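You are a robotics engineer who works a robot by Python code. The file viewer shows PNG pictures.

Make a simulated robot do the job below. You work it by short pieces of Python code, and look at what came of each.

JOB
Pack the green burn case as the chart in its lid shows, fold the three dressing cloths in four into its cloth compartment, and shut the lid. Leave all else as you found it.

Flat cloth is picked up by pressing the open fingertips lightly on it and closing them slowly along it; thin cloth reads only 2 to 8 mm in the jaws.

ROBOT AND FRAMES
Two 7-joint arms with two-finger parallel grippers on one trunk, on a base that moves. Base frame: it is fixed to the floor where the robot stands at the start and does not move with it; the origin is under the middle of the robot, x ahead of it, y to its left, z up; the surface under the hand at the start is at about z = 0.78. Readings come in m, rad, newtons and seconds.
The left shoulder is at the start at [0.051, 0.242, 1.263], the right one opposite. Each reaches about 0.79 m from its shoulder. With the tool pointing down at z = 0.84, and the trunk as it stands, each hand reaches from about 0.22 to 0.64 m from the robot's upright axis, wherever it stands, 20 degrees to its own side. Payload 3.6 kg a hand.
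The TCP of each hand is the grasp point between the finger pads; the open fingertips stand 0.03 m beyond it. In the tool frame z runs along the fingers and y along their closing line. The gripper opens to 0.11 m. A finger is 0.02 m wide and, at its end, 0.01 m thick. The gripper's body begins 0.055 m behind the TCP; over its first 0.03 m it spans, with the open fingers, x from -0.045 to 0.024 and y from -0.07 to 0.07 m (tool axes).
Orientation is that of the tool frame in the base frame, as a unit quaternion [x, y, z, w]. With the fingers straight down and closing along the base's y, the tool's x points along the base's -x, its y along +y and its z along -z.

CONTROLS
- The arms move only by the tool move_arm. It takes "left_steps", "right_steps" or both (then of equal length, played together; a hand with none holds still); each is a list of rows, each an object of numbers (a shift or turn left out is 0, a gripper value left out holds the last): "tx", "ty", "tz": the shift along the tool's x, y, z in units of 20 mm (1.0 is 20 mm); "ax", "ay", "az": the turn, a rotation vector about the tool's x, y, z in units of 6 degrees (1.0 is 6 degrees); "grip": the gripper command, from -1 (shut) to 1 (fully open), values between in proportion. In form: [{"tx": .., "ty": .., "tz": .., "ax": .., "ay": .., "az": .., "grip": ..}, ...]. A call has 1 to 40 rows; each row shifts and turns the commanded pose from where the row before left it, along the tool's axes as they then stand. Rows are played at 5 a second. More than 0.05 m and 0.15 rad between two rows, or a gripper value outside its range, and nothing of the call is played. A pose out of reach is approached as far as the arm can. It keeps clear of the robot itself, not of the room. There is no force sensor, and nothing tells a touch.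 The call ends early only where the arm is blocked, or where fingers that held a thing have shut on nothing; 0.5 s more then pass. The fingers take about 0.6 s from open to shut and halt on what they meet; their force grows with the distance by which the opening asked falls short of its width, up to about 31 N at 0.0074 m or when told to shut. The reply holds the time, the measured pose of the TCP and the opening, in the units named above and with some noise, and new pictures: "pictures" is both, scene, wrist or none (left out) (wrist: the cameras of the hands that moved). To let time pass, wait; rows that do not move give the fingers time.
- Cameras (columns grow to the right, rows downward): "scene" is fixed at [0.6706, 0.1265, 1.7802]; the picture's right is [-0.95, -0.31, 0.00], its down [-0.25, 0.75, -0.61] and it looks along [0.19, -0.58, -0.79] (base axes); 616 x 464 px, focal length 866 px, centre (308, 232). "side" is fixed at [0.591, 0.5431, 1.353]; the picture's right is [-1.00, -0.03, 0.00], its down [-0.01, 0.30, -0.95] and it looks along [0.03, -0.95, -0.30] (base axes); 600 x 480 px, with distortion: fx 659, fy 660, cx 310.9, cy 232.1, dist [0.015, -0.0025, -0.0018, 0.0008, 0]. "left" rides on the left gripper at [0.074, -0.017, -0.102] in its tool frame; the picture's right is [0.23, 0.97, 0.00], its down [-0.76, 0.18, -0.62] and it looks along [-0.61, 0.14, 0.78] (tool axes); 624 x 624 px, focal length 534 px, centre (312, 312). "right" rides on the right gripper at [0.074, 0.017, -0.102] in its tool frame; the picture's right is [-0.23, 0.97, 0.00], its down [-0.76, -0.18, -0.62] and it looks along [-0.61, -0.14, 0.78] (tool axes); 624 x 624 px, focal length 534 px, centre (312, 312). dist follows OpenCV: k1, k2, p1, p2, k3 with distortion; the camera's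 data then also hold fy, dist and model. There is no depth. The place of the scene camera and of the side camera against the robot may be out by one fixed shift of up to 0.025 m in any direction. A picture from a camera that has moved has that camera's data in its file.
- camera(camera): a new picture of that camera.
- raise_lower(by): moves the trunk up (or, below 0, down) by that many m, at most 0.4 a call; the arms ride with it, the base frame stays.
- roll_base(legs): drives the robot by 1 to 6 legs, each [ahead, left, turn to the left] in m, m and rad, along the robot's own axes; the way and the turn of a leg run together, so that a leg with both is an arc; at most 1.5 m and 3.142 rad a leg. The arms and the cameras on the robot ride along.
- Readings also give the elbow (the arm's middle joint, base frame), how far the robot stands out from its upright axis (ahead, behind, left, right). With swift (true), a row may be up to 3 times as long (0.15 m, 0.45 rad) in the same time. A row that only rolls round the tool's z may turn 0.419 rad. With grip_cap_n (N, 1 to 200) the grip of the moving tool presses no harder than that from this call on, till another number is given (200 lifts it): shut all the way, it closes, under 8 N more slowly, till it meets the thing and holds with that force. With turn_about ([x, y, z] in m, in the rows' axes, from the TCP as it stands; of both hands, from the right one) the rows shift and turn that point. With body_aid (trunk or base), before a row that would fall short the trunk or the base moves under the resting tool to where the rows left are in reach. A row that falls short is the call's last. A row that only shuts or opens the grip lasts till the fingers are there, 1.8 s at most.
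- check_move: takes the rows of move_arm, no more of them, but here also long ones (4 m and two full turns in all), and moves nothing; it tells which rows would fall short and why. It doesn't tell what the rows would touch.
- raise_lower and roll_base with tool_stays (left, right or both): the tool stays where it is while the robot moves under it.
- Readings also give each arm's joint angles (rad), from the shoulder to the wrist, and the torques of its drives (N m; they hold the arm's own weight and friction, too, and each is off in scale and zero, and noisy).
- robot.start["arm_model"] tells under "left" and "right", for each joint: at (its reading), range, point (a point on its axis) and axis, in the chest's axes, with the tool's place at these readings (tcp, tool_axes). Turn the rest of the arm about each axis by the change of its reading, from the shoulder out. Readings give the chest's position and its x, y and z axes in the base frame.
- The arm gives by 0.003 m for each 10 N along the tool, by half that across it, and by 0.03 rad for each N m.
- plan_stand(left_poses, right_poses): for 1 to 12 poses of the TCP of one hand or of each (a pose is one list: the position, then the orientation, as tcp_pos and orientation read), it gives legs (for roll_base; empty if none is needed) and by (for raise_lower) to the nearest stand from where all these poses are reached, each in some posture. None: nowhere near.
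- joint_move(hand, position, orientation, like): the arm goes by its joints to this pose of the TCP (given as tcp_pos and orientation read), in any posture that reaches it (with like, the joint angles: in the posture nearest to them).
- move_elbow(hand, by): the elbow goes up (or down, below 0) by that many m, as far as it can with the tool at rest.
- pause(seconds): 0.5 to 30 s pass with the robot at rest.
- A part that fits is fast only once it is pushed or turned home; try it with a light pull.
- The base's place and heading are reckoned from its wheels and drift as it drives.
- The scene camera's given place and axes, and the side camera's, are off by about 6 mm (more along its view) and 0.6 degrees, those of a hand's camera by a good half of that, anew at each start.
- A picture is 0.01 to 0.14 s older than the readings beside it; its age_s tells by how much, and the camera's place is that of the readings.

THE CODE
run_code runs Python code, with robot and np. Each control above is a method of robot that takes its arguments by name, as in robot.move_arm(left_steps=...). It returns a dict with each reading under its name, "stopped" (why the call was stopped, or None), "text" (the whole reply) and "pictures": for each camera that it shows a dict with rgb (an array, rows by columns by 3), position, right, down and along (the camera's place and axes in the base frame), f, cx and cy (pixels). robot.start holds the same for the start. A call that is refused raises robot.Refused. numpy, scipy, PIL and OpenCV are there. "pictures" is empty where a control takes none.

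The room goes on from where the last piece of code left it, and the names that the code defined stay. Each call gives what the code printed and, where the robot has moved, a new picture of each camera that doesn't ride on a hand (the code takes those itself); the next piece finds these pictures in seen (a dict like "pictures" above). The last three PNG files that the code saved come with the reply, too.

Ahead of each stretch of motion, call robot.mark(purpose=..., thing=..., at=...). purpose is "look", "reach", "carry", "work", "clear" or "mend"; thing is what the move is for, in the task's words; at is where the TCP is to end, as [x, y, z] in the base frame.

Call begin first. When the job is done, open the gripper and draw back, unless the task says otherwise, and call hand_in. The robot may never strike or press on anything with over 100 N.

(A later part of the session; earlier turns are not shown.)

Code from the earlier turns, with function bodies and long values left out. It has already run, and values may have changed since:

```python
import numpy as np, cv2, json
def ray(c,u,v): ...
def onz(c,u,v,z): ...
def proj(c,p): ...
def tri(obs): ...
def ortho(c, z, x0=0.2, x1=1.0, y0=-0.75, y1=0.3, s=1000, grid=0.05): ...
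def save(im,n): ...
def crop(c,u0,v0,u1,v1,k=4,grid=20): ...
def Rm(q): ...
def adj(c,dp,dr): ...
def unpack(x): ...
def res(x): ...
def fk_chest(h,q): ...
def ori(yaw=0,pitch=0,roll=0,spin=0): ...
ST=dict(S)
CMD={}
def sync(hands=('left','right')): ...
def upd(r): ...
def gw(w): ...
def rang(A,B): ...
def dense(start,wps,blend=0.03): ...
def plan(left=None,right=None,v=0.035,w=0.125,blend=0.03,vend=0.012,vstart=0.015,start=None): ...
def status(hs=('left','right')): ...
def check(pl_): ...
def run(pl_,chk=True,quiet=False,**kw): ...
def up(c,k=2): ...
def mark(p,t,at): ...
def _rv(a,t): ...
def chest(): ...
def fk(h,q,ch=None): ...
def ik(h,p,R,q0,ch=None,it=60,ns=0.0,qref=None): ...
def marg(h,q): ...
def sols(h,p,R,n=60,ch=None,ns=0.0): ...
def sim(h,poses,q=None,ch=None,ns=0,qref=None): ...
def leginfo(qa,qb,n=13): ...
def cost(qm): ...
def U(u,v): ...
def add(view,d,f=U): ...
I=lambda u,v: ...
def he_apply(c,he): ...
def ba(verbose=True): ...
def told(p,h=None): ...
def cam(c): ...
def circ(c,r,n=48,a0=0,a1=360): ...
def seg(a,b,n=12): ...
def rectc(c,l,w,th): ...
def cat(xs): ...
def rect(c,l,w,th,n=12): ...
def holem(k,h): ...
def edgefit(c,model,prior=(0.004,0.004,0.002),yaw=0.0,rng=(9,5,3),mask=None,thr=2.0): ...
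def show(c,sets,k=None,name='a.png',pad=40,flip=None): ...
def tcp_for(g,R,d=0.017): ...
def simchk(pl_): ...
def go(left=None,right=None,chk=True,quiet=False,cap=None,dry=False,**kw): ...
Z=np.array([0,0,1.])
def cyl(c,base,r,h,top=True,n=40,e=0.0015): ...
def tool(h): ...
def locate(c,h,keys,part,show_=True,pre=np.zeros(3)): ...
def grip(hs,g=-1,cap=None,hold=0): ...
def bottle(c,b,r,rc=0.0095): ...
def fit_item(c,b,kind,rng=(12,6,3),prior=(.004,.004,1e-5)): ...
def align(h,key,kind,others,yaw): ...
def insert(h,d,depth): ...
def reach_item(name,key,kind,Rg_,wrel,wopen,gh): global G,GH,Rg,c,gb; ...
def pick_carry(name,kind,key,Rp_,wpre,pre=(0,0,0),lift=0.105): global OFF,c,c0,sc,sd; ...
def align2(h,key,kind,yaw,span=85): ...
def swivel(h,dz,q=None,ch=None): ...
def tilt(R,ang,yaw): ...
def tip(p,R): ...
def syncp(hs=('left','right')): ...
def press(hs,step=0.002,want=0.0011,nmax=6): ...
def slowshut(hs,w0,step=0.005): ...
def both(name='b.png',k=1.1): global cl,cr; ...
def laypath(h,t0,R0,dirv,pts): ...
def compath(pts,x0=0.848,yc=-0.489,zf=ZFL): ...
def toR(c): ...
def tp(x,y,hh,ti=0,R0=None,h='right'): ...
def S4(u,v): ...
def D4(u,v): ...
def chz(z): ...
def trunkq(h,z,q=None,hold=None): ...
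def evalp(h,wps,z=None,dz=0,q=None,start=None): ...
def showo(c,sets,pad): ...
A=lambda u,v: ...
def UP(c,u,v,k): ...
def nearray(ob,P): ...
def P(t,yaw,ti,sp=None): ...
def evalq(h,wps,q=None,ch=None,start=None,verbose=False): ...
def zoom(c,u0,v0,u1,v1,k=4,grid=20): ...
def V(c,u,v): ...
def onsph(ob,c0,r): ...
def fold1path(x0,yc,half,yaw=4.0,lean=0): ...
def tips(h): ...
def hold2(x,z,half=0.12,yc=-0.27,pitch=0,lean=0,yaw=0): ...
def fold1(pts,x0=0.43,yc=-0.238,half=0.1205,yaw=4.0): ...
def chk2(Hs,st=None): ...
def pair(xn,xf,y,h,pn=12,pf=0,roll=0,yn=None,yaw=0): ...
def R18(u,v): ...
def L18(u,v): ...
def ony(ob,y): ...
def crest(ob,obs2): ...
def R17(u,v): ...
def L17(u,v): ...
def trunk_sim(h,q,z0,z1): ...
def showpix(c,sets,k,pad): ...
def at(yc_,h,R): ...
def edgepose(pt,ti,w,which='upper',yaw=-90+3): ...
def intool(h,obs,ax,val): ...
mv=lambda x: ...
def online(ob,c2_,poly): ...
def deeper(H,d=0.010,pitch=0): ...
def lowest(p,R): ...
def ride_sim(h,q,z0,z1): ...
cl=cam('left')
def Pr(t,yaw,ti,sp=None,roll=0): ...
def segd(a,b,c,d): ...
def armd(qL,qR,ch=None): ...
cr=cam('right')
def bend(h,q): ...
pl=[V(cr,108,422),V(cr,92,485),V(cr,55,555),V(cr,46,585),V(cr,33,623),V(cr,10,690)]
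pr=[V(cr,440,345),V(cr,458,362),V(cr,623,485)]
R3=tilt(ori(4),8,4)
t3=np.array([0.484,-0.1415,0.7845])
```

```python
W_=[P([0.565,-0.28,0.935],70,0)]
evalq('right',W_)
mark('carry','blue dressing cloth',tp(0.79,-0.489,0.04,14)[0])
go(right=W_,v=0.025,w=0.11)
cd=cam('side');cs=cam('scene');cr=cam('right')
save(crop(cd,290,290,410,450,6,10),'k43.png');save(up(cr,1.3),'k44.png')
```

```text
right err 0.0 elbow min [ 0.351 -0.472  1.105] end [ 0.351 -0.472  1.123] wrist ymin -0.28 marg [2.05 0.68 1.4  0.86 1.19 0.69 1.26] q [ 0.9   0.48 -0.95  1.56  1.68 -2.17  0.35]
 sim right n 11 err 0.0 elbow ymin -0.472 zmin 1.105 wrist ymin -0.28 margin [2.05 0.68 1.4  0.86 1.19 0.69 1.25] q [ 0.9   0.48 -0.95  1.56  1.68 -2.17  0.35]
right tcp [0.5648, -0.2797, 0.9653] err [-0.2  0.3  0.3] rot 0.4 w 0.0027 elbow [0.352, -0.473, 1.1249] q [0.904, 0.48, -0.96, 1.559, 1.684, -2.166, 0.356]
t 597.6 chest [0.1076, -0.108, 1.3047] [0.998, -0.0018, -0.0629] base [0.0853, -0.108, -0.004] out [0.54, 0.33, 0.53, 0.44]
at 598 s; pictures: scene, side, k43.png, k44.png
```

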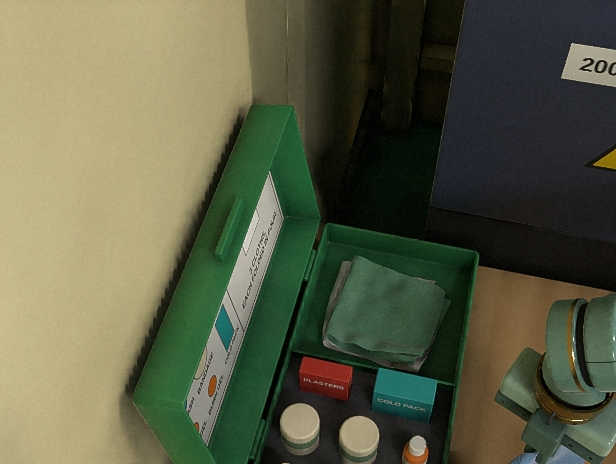

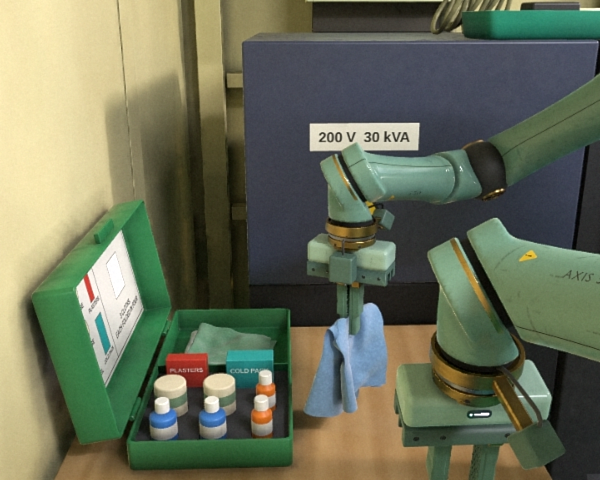

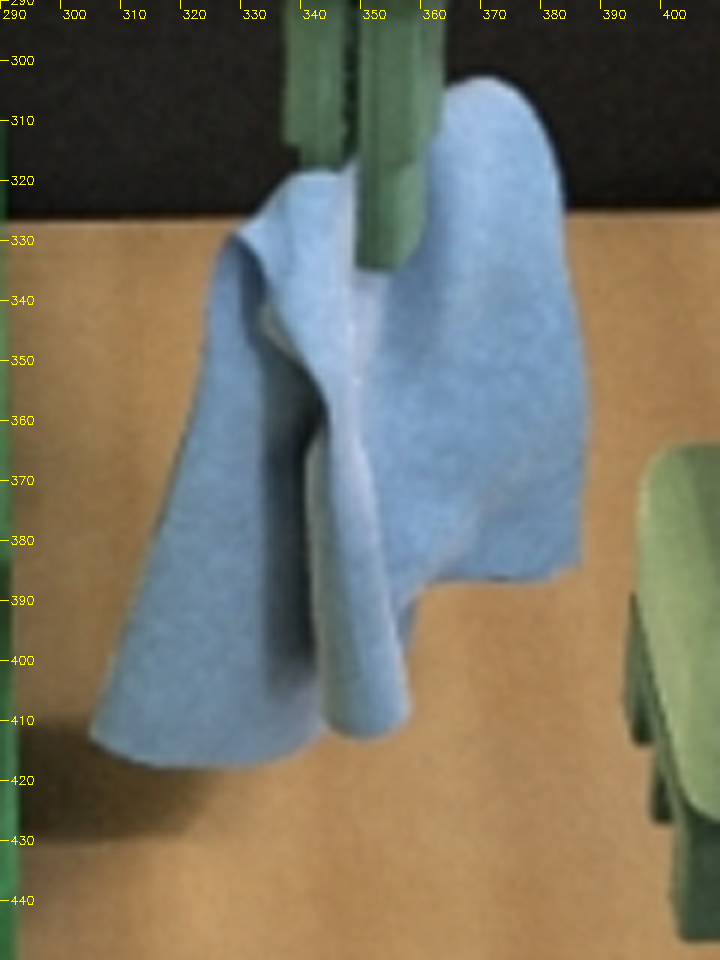

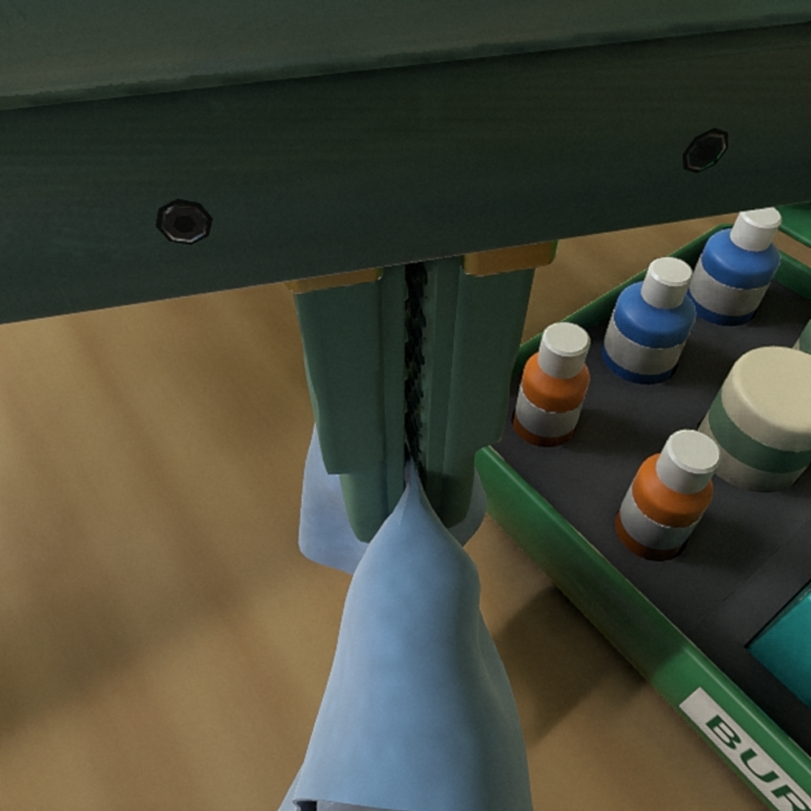

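```python
for uv,y in(((305,412),-0.235),((357,409),-0.235),((325,418),-0.235),((387,384),-0.33),((365,387),-0.29)): print(uv,ony((cd,*uv),y).round(3))
save(ortho(cs,0.805,0.62,0.92,-0.62,-0.34,3000,0.02),'k45.png')
```

```text
(305, 412) [ 0.63  -0.235  0.836]
(357, 409) [ 0.558 -0.235  0.842]
(325, 418) [ 0.602 -0.235  0.827]
(387, 384) [ 0.508 -0.33   0.826]
(365, 387) [ 0.544 -0.29   0.844]
at 598 s; pictures: k45.png
```

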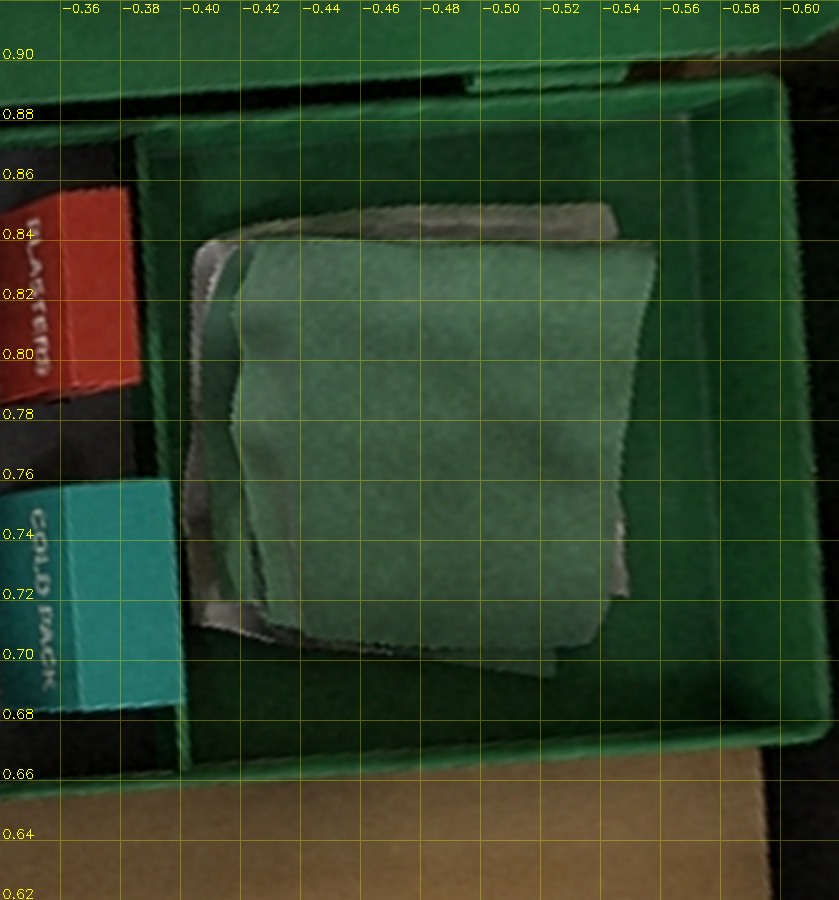

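```python
qL=trunk_sim('left',np.array(ST['left_joint angles']),1.305,1.12);print(fk('left',qL,chz(1.12))[2][3].round(3))
qR=trunk_sim('right',np.array(ST['right_joint angles']),1.305,1.12)
A1=[tp(0.595,-0.40,0.148,-5),tp(0.618,-0.483,0.135,-12),tp(0.665,-0.487,0.100,-9),tp(0.735,-0.487,0.078,2)]
A2=[tp(0.765,-0.487,0.063,8),tp(0.792,-0.487,0.04,14)]
A3=[tp(0.807,-0.487,0.047,18),tp(0.803,-0.49,0.095,18)]
evalq('right',A1+A2+A3,q=qR,ch=chz(1.12))
```

```text
trunk left err 0.0 elbow y 0.36 z 1.147 marg 0.26 [ 1.95  1.02 -1.52  2.25  2.36 -1.8   0.32]
[0.369 0.384 1.147]
  trunk right err 0.0 elbow y -0.524 z 1.066 marg 0.43 [ 1.55  0.67 -1.14  1.92  2.43 -2.44  0.91]
right err 0.0002 elbow min [ 0.395 -0.569  0.991] end [ 0.457 -0.458  1.014] wrist ymin -0.495 marg [1.45 0.75 1.46 0.61 0.26 0.02 1.83] q [ 1.34  0.37 -0.25  0.81  1.09 -1.95 -1.09]
at 598 s; pictures: none, as the robot has not moved
```

```python
for zc in(1.15,1.18):
    qR=trunk_sim('right',np.array(ST['right_joint angles']),1.305,zc)
    evalq('right',A1+A2+A3,q=qR,ch=chz(zc))
```

```text
trunk right err 0.0 elbow y -0.518 z 1.072 marg 0.44 [ 1.42  0.65 -1.11  1.88  2.31 -2.42  0.84]
right err 0.0001 elbow min [ 0.387 -0.558  1.018] end [ 0.451 -0.452  1.053] wrist ymin -0.495 marg [1.57 0.73 1.49 0.47 0.42 0.06 1.69] q [ 1.34  0.36 -0.33  0.65  1.05 -1.76 -1.2 ]
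  trunk right err 0.0 elbow y -0.512 z 1.078 marg 0.47 [ 1.3   0.62 -1.08  1.83  2.19 -2.39  0.77]
right err 0.0095 elbow min [ 0.378 -0.547  1.052] end [ 0.464 -0.416  1.148] wrist ymin -0.494 marg [1.42 0.65 1.52 0.02 0.58 0.16 1.47] q [ 1.54  0.25 -0.43  0.05  0.95 -1.34 -1.53]
at 598 s; pictures: none, as the robot has not moved
```

```python
r=upd(robot.raise_lower(by=-0.16,tool_stays='both'));print(r['stopped']);syncp();status()
go(right=A1,v=[0.028,0.025,0.02,0.016],w=0.11)
cs=cam('scene');cr=cam('right')
save(crop(cs,280,200,560,420,4,20),'k46.png');save(up(cr,1.3),'k47.png')
```

```text
None
left tcp [0.4891, 0.0897, 0.9914] err [0. 0. 0.] rot 0.1 w 0.0239 elbow [0.36, 0.383, 1.1621] q [1.861, 1.016, -1.557, 2.232, 2.258, -1.744, 0.271]
right tcp [0.5648, -0.2803, 0.9662] err [0. 0. 0.] rot 0.2 w 0.0027 elbow [0.4249, -0.519, 1.0711] q [1.435, 0.651, -1.11, 1.887, 2.327, -2.424, 0.85]
t 602.3 chest [0.1519, -0.1083, 1.146] [0.9824, -0.0017, -0.1868] base [0.0853, -0.108, -0.004] out [0.54, 0.33, 0.55, 0.48]
 sim right n 16 err 0.0001 elbow ymin -0.56 zmin 1.014 wrist ymin -0.488 margin [1.56 0.77 1.48 0.65 0.39 0.04 2.1 ] q [ 1.28  0.37 -0.31  0.78  1.27 -2.24 -0.91]
right tcp [0.734, -0.4868, 0.886] err [ 0.   0.3 -1.6] rot 0.6 w 0.0027 elbow [0.439, -0.4901, 1.0601] q [1.395, 0.532, -0.86, 0.778, 1.656, -2.035, -0.866]
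t 606.3 chest [0.1525, -0.1084, 1.1455] [0.9823, -0.0017, -0.1875] base [0.0853, -0.108, -0.004] out [0.71, 0.33, 0.55, 0.48]
at 607 s; pictures: scene, side, k46.png, k47.png
```

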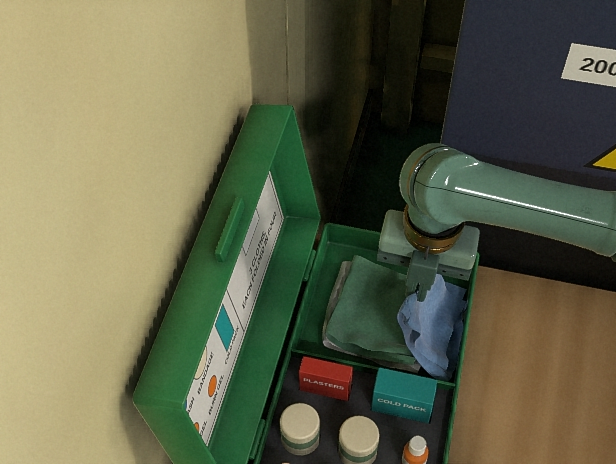

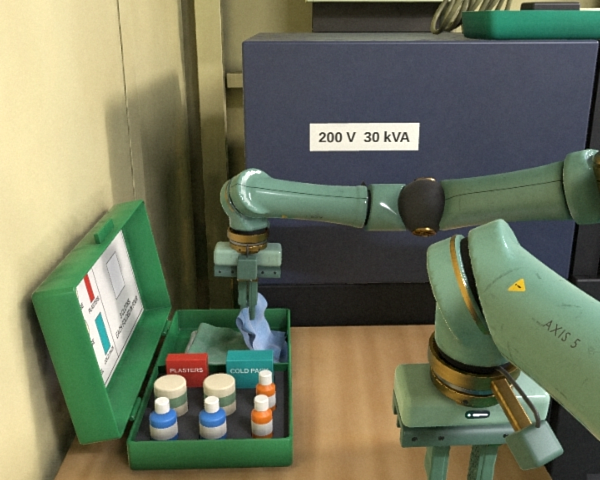

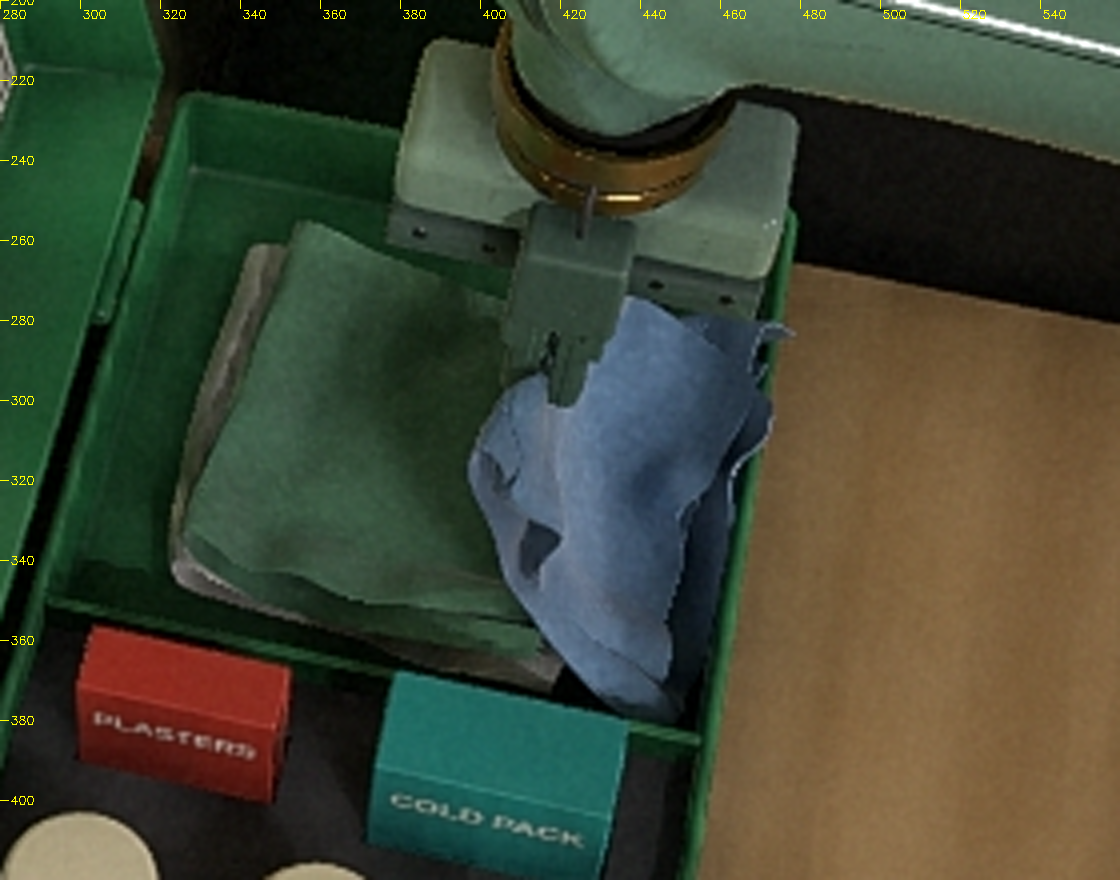

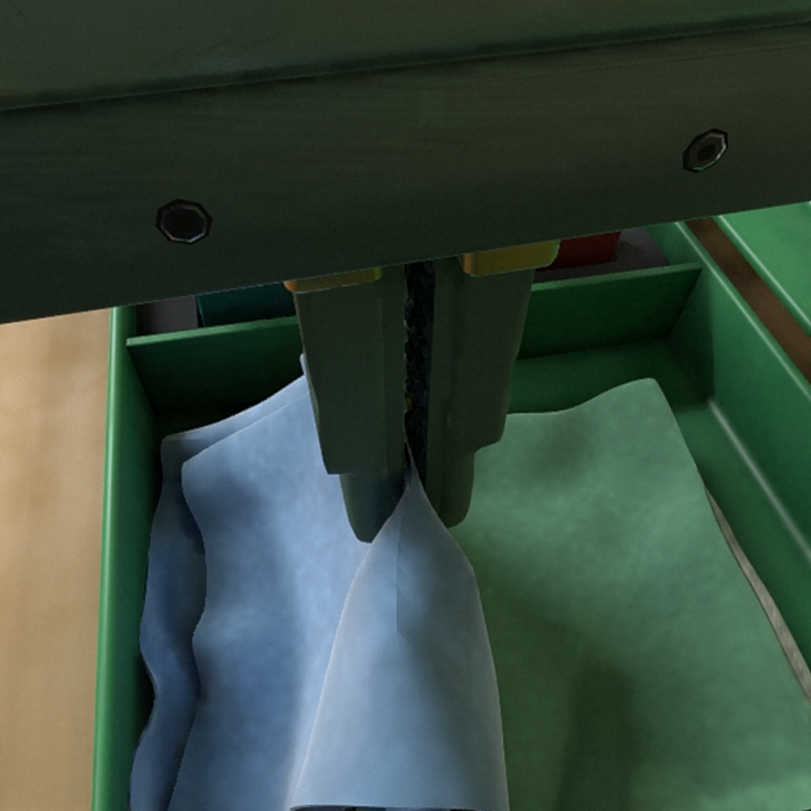

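```python
go(right=A2,v=0.014)
cs=cam('scene');cr=cam('right')
save(crop(cs,280,200,560,420,4,20),'k48.png');save(up(cr,1.3),'k49.png')
```

```text
sim right n 5 err 0.0001 elbow ymin -0.486 zmin 1.058 wrist ymin -0.491 margin [1.56 0.83 1.71 0.48 1.26 0.92 1.78] q [ 1.4   0.43 -0.86  0.51  1.42 -1.55 -1.22]
right tcp [0.7841, -0.4872, 0.8467] err [-0.7  0.3 -2. ] rot 0.2 w 0.0027 elbow [0.4509, -0.4618, 1.0558] q [1.395, 0.435, -0.853, 0.534, 1.408, -1.552, -1.203]
t 608.6 chest [0.1523, -0.1088, 1.1455] [0.9823, -0.0016, -0.1874] base [0.0853, -0.108, -0.004] out [0.74, 0.33, 0.55, 0.48]
at 609 s; pictures: scene, side, k48.png, k49.png
```

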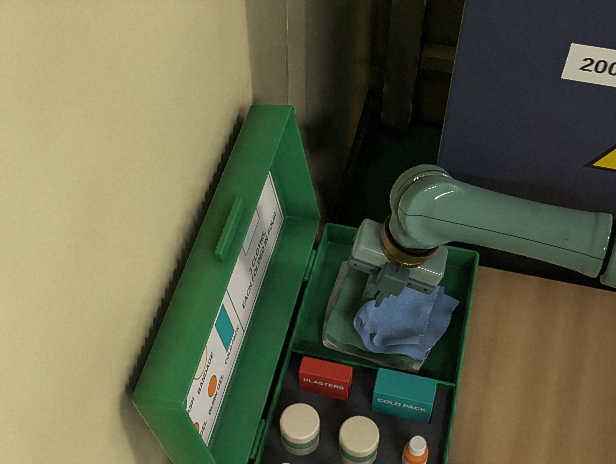

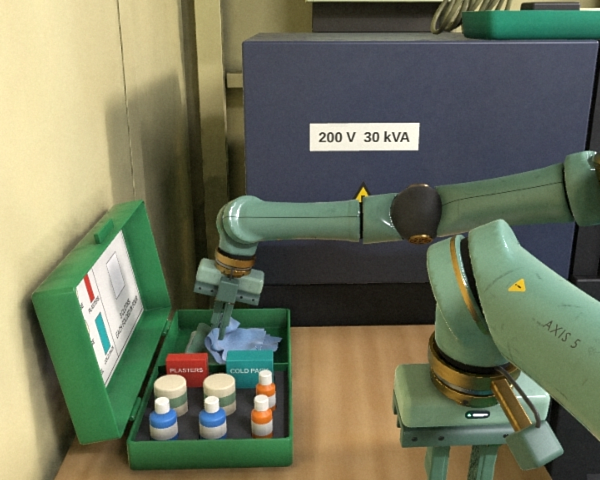

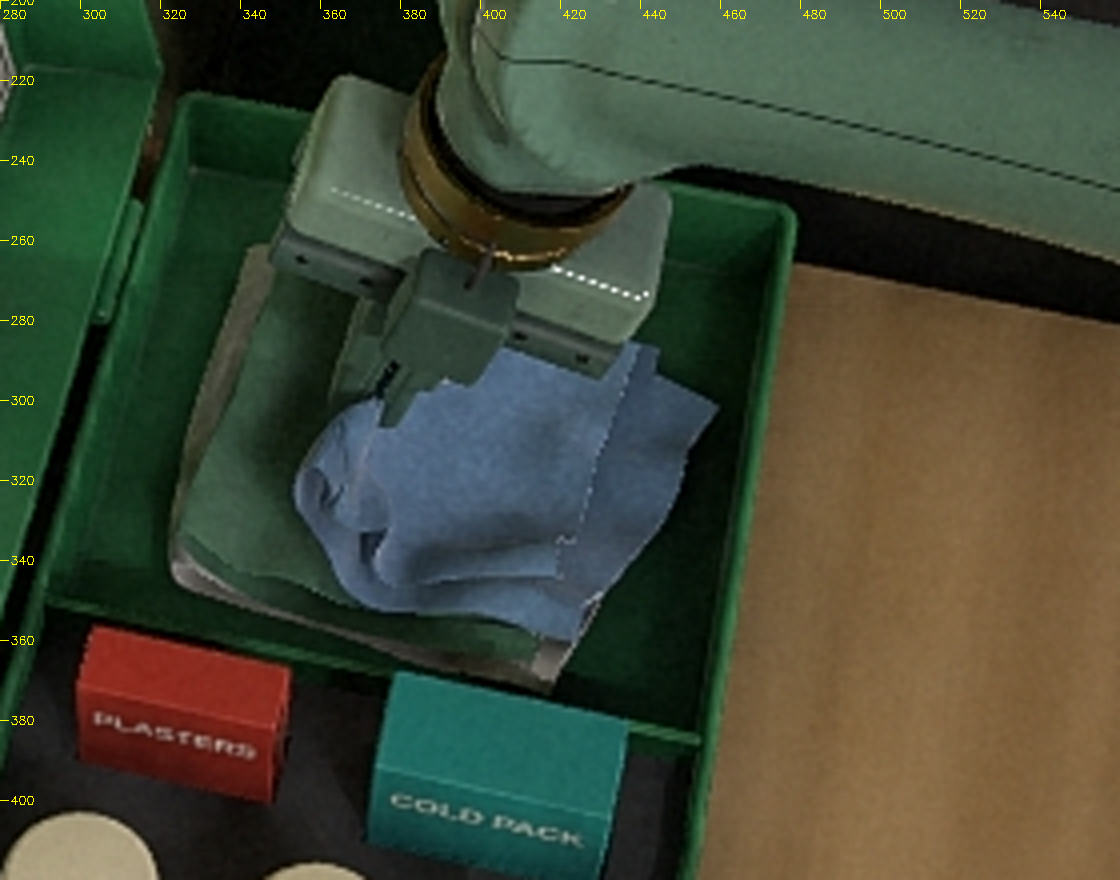

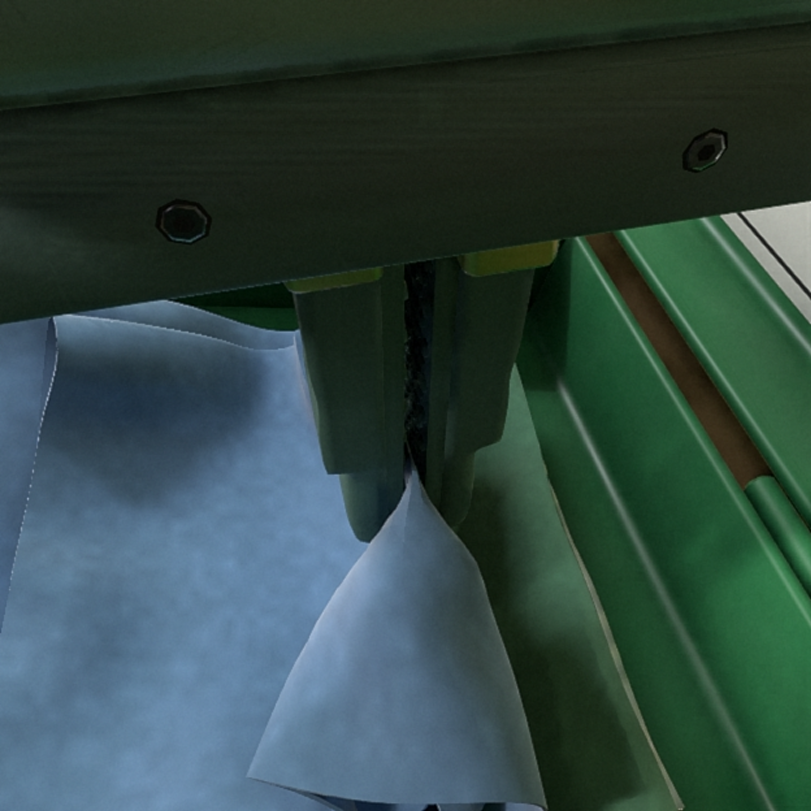

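```python
mark('clear','blue dressing cloth',A3[-1][0])
go(right=[A3[0]+(gw(0.036),),A3[1]+(gw(0.036),)],v=0.014)
cs=cam('scene');cr=cam('right');cd=cam('side')
save(crop(cs,280,200,560,420,4,20),'k50.png');save(up(cr,1.3),'k51.png');save(crop(cd,160,280,300,380,7,10),'k52.png')
```

```text
sim right n 5 err 0.0002 elbow ymin -0.481 zmin 1.058 wrist ymin -0.495 margin [1.53 0.84 1.72 0.5  1.42 1.23 1.76] q [ 1.43  0.5  -0.83  0.68  1.44 -1.63 -1.12]
right tcp [0.7937, -0.4909, 0.9009] err [-0.1 -0.2 -2.2] rot 0.2 w 0.0361 elbow [0.446, -0.4809, 1.068] q [1.426, 0.497, -0.819, 0.679, 1.435, -1.635, -1.122]
t 610.1 chest [0.1525, -0.1085, 1.1455] [0.9823, -0.0017, -0.1876] base [0.0853, -0.108, -0.004] out [0.75, 0.33, 0.55, 0.48]
at 610 s; pictures: scene, side, k50.png, k51.png, k52.png
```

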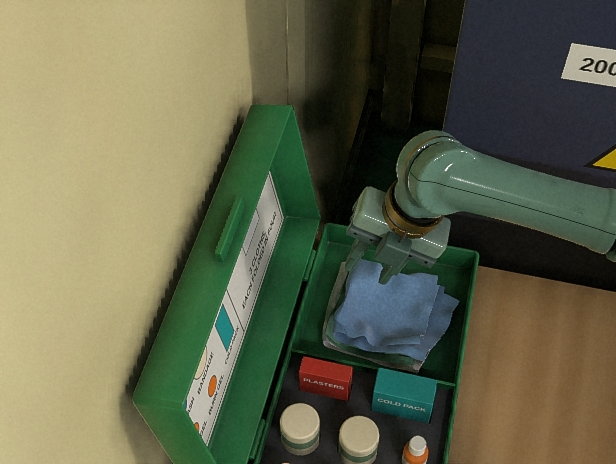

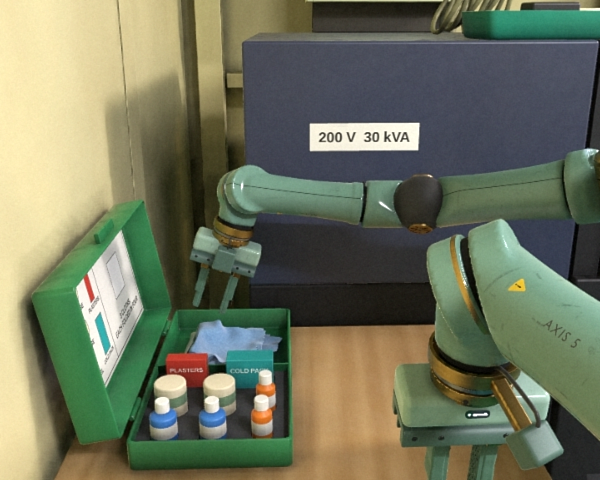

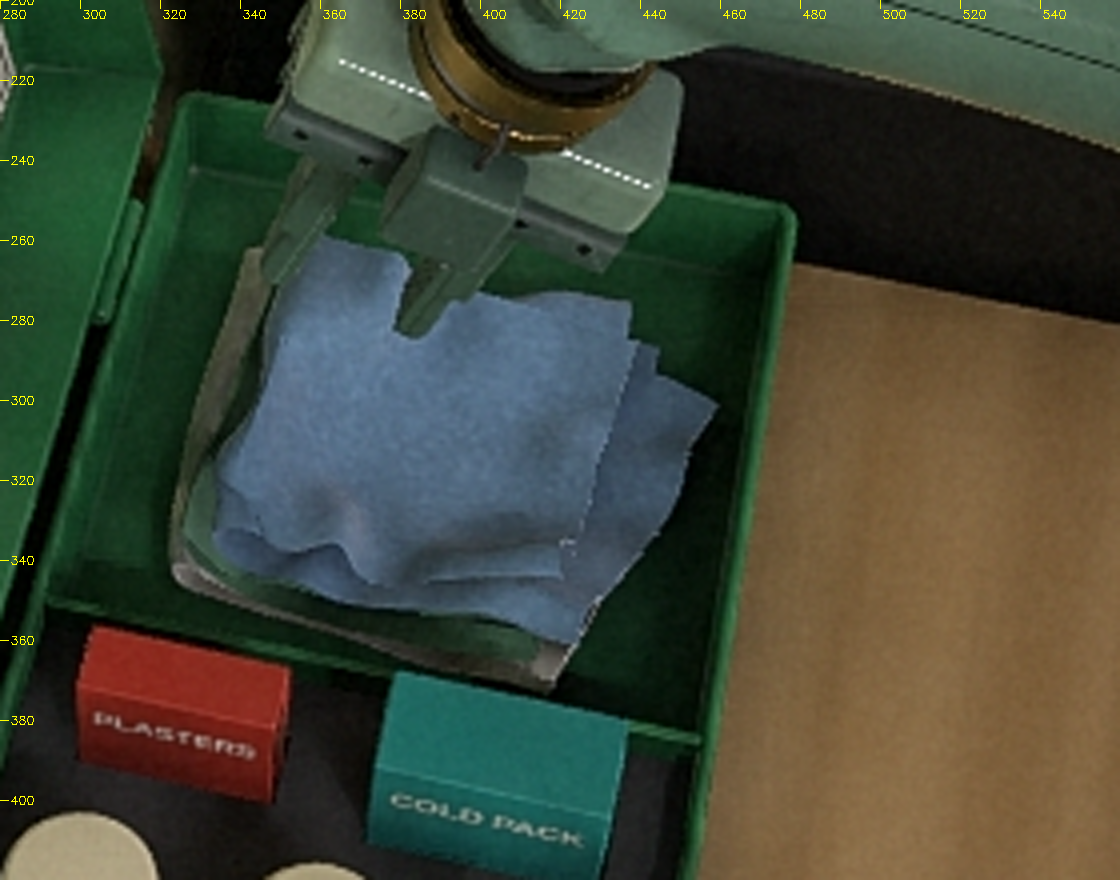

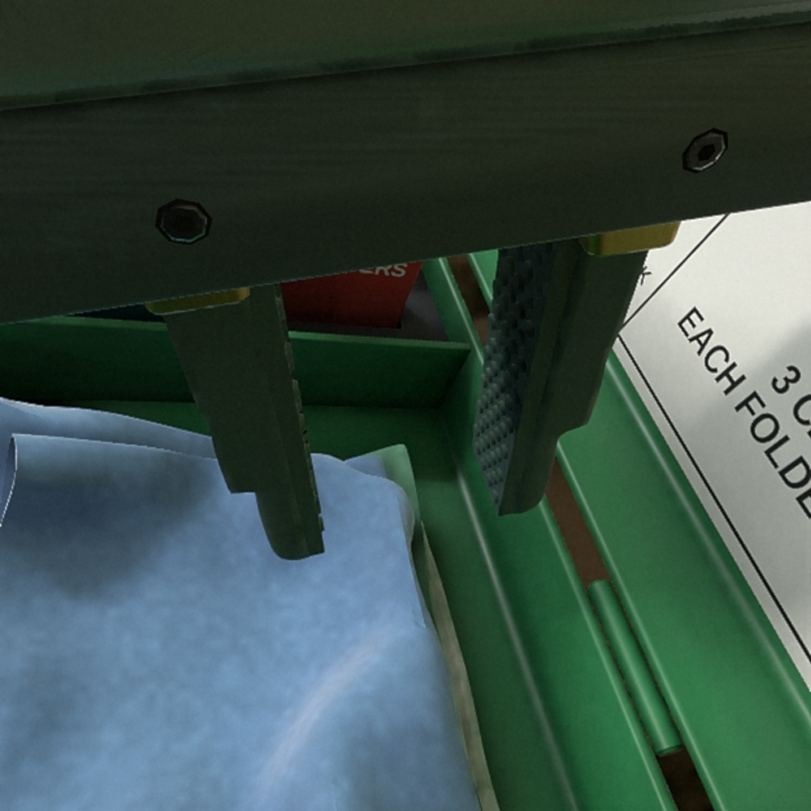

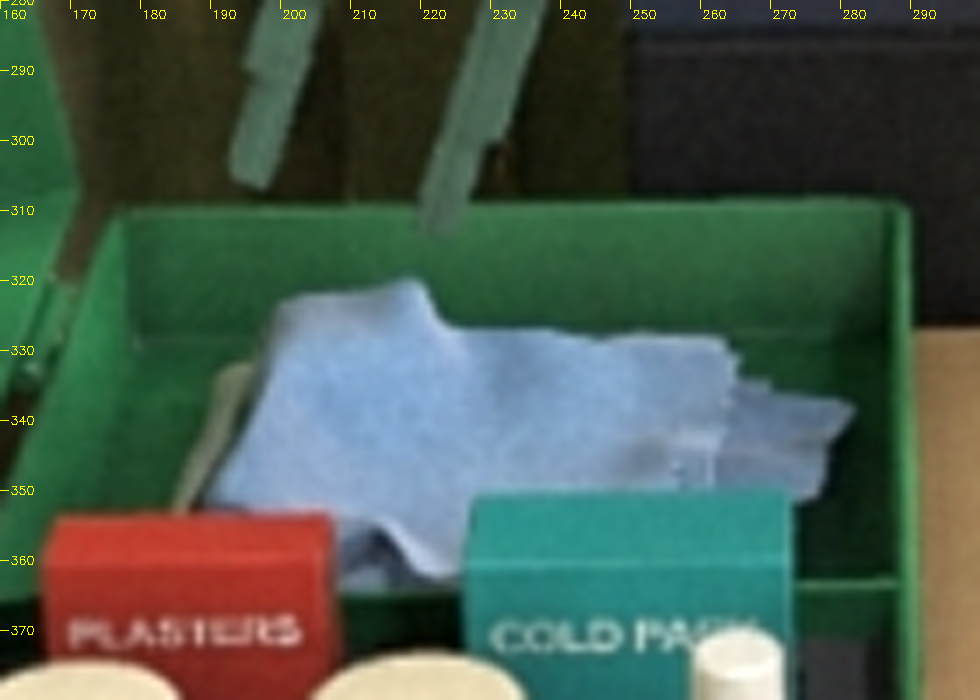

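```python
ims=[cam('scene')['rgb'].astype(float) for i in range(6)]
c_=dict(cs);c_['rgb']=np.clip(np.mean(ims,0)*1.5,0,255).astype(np.uint8)
save(ortho(c_,0.808,0.64,0.90,-0.60,-0.36,4500,0.02),'k53.png')
for n,a,b in(('top',(437.5,275.5),(263,328.5)),('2nd',(440.5,285),(265.5,331)),('3rd',(444.5,287),(270,335)),('bottom',(459.5,301.5),(282,338))):
    print(n,tri([(cs,*a),(cd,*b)]))
```

```text
top (array([ 0.7216, -0.5602,  0.8036]), [0.0002, 0.0002])
2nd (array([ 0.7146, -0.5437,  0.8068]), [0.0007, 0.0007])
3rd (array([ 0.7081, -0.5504,  0.7952]), [0.0003, 0.0003])
bottom (array([ 0.6838, -0.5302,  0.7996]), [0.0, 0.0])
at 610 s; pictures: k53.png
```

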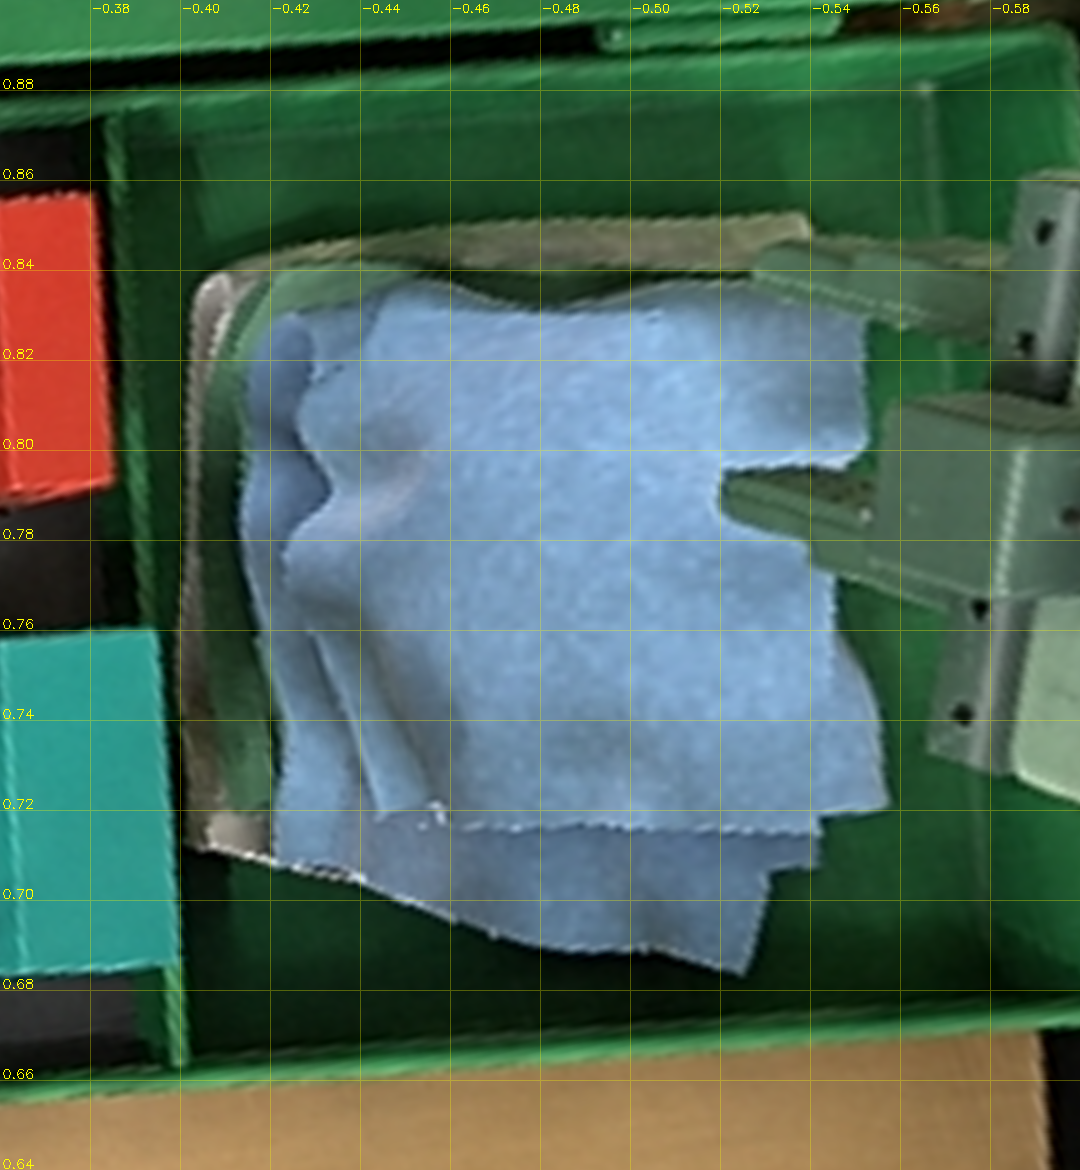

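```python
S0=tp(0.762,-0.512,0.024,8)
mark('work','blue dressing cloth: square its edges',tp(0.742,-0.494,0.014,8)[0])
go(right=[tp(0.775,-0.505,0.06,12)+(-1,),S0+(-1,)],v=0.016,vend=0.006)
press(['right'],want=-0.0003,nmax=1)
cr=cam('right');save(up(cr,1.3),'k54.png')
```

```text
sim right n 6 err 0.0002 elbow ymin -0.484 zmin 1.054 wrist ymin -0.514 margin [1.55 0.86 1.73 0.46 1.4  1.17 1.78] q [ 1.38  0.46 -0.84  0.49  1.45 -1.65 -1.23]
right tcp [0.7581, -0.5111, 0.8319] err [ 0.3  1.2 -1.4] rot 0.3 w 0.0 elbow [0.4482, -0.4679, 1.054] q [1.381, 0.452, -0.827, 0.49, 1.435, -1.656, -1.222]
t 611.7 chest [0.1526, -0.1082, 1.1455] [0.9822, -0.0018, -0.1877] base [0.0853, -0.108, -0.004] out [0.72, 0.33, 0.55, 0.5]
  z {'right': (0.8319, np.float64(-1.4), 19.82)}
at 612 s; pictures: scene, side, k54.png
```

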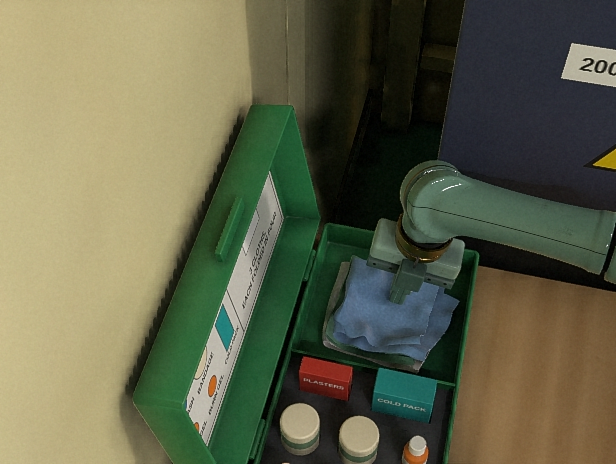

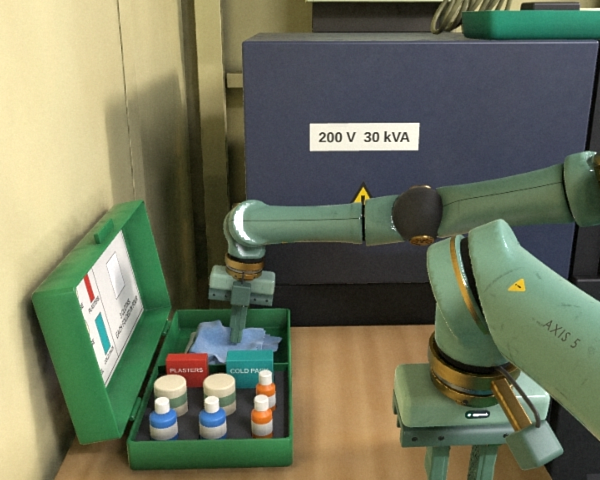

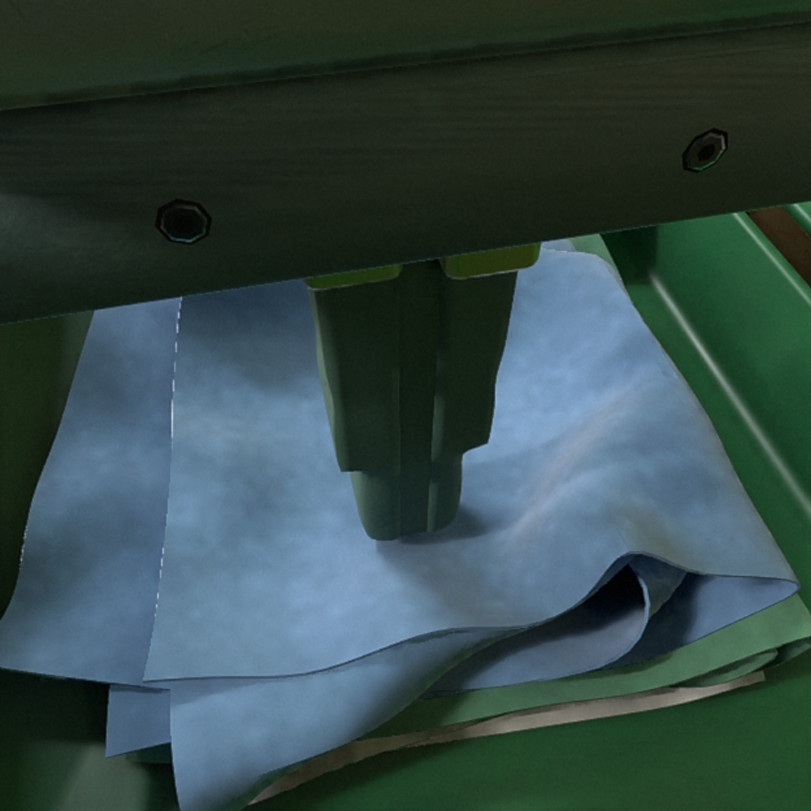

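```python
press(['right'],want=-0.0003,nmax=6)
p_,R_,_=CMD['right']
go(right=[(p_+np.array([-0.012,0.009,0]),R_)],v=0.006,vend=0.006,vstart=0.006)
cr=cam('right');cs=cam('scene');save(up(cr,1.3),'k55.png');save(crop(cs,280,200,560,420,4,20),'k56.png')
```

```text
z {'right': (0.8294, np.float64(-1.9), 20.09)}
  z {'right': (0.8278, np.float64(-1.5), 20.39)}
  z {'right': (0.8258, np.float64(-1.5), 20.02)}
  z {'right': (0.8234, np.float64(-1.9), 20.42)}
  z {'right': (0.8213, np.float64(-2.0), 20.36)}
  z {'right': (0.8204, np.float64(-0.9), 19.12)}
 sim right n 3 err 0.0 elbow ymin -0.484 zmin 1.033 wrist ymin -0.511 margin [1.62 0.86 1.74 0.47 1.41 1.18 1.77] q [ 1.29  0.51 -0.82  0.66  1.45 -1.68 -1.13]
right tcp [0.7459, -0.5025, 0.8195] err [0.1 0.8 0.2] rot 0.3 w 0.0 elbow [0.431, -0.4861, 1.032] q [1.288, 0.515, -0.819, 0.686, 1.447, -1.689, -1.11]
t 617.2 chest [0.1523, -0.1083, 1.1455] [0.9823, -0.0017, -0.1874] base [0.0854, -0.108, -0.004] out [0.71, 0.33, 0.55, 0.49]
at 618 s; pictures: scene, side, k55.png, k56.png
```

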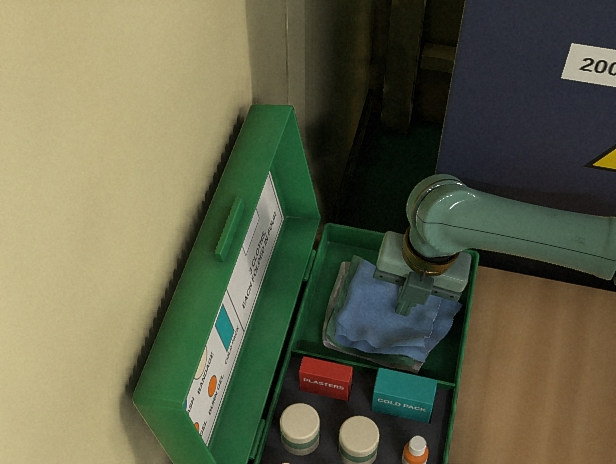

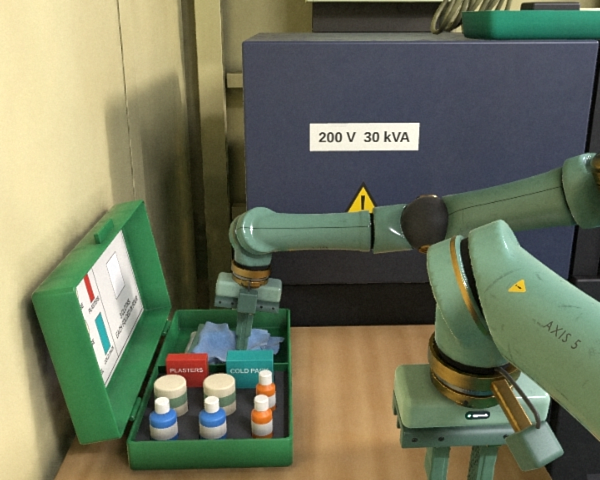

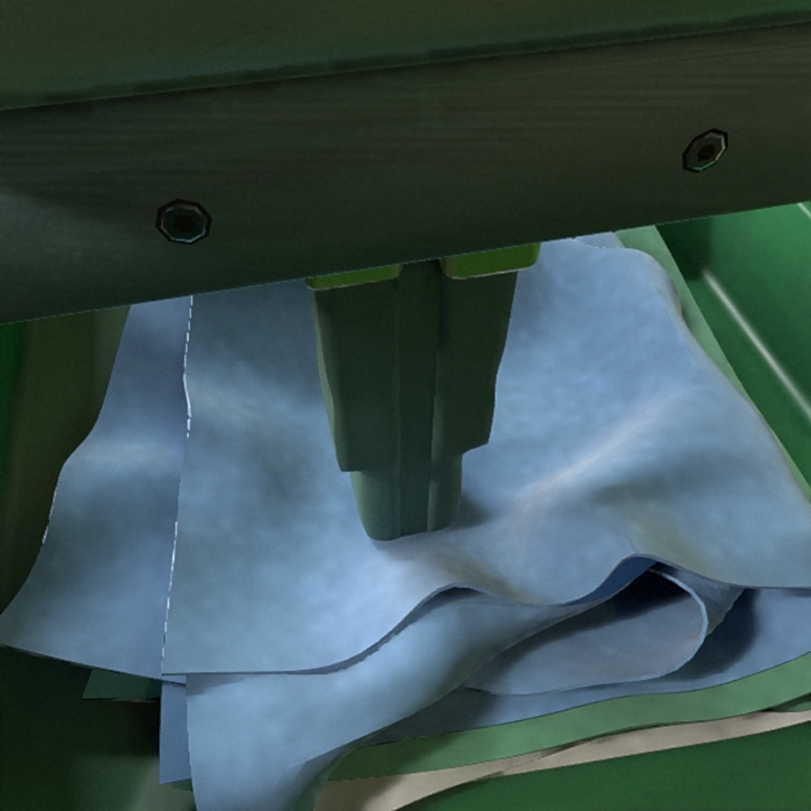

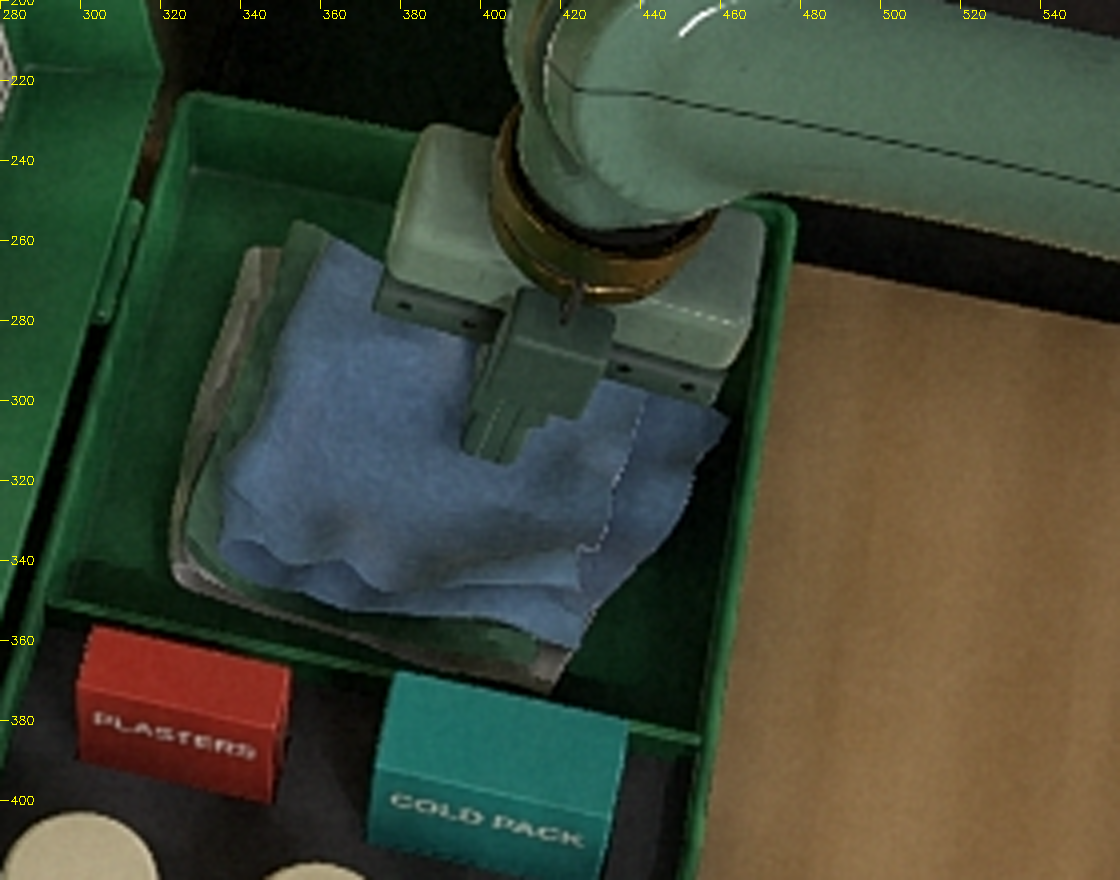

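```python
def cor(cr,L):
    for n,uv,z_ in L: print(n,onz(*V(cr,uv[0]/1.3,uv[1]/1.3),z_).round(3))
cor(cr,(('top',(162,674),0.802),('3rd',(0,643),0.797),('4th',(160,783),0.793)))
p_,R_,_=CMD['right']
go(right=[(p_+np.array([-0.002,0.002,0.0025]),R_),(p_+np.array([-0.011,0.010,0.0025]),R_)],v=0.006,vend=0.006,vstart=0.006,blend=0.002)
cr=cam('right');cs=cam('scene');save(up(cr,1.3),'k57.png');save(crop(cs,280,200,560,420,4,20),'k58.png')
```

```text
top [ 0.705 -0.54   0.802]
3rd [ 0.679 -0.53   0.797]
4th [ 0.705 -0.553  0.793]
 sim right n 3 err 0.0002 elbow ymin -0.499 zmin 1.023 wrist ymin -0.502 margin [1.69 0.93 1.75 0.69 1.38 1.12 1.92] q [ 1.24  0.56 -0.81  0.83  1.48 -1.74 -1.01]
right tcp [0.7338, -0.493, 0.8207] err [-1.   0.3 -1.1] rot 0.3 w 0.0 elbow [0.418, -0.5, 1.021] q [1.232, 0.567, -0.815, 0.848, 1.478, -1.745, -1.0]
t 618.6 chest [0.1523, -0.1084, 1.1455] [0.9823, -0.0017, -0.1874] base [0.0853, -0.108, -0.004] out [0.7, 0.33, 0.55, 0.48]
at 619 s; pictures: scene, side, k57.png, k58.png
```

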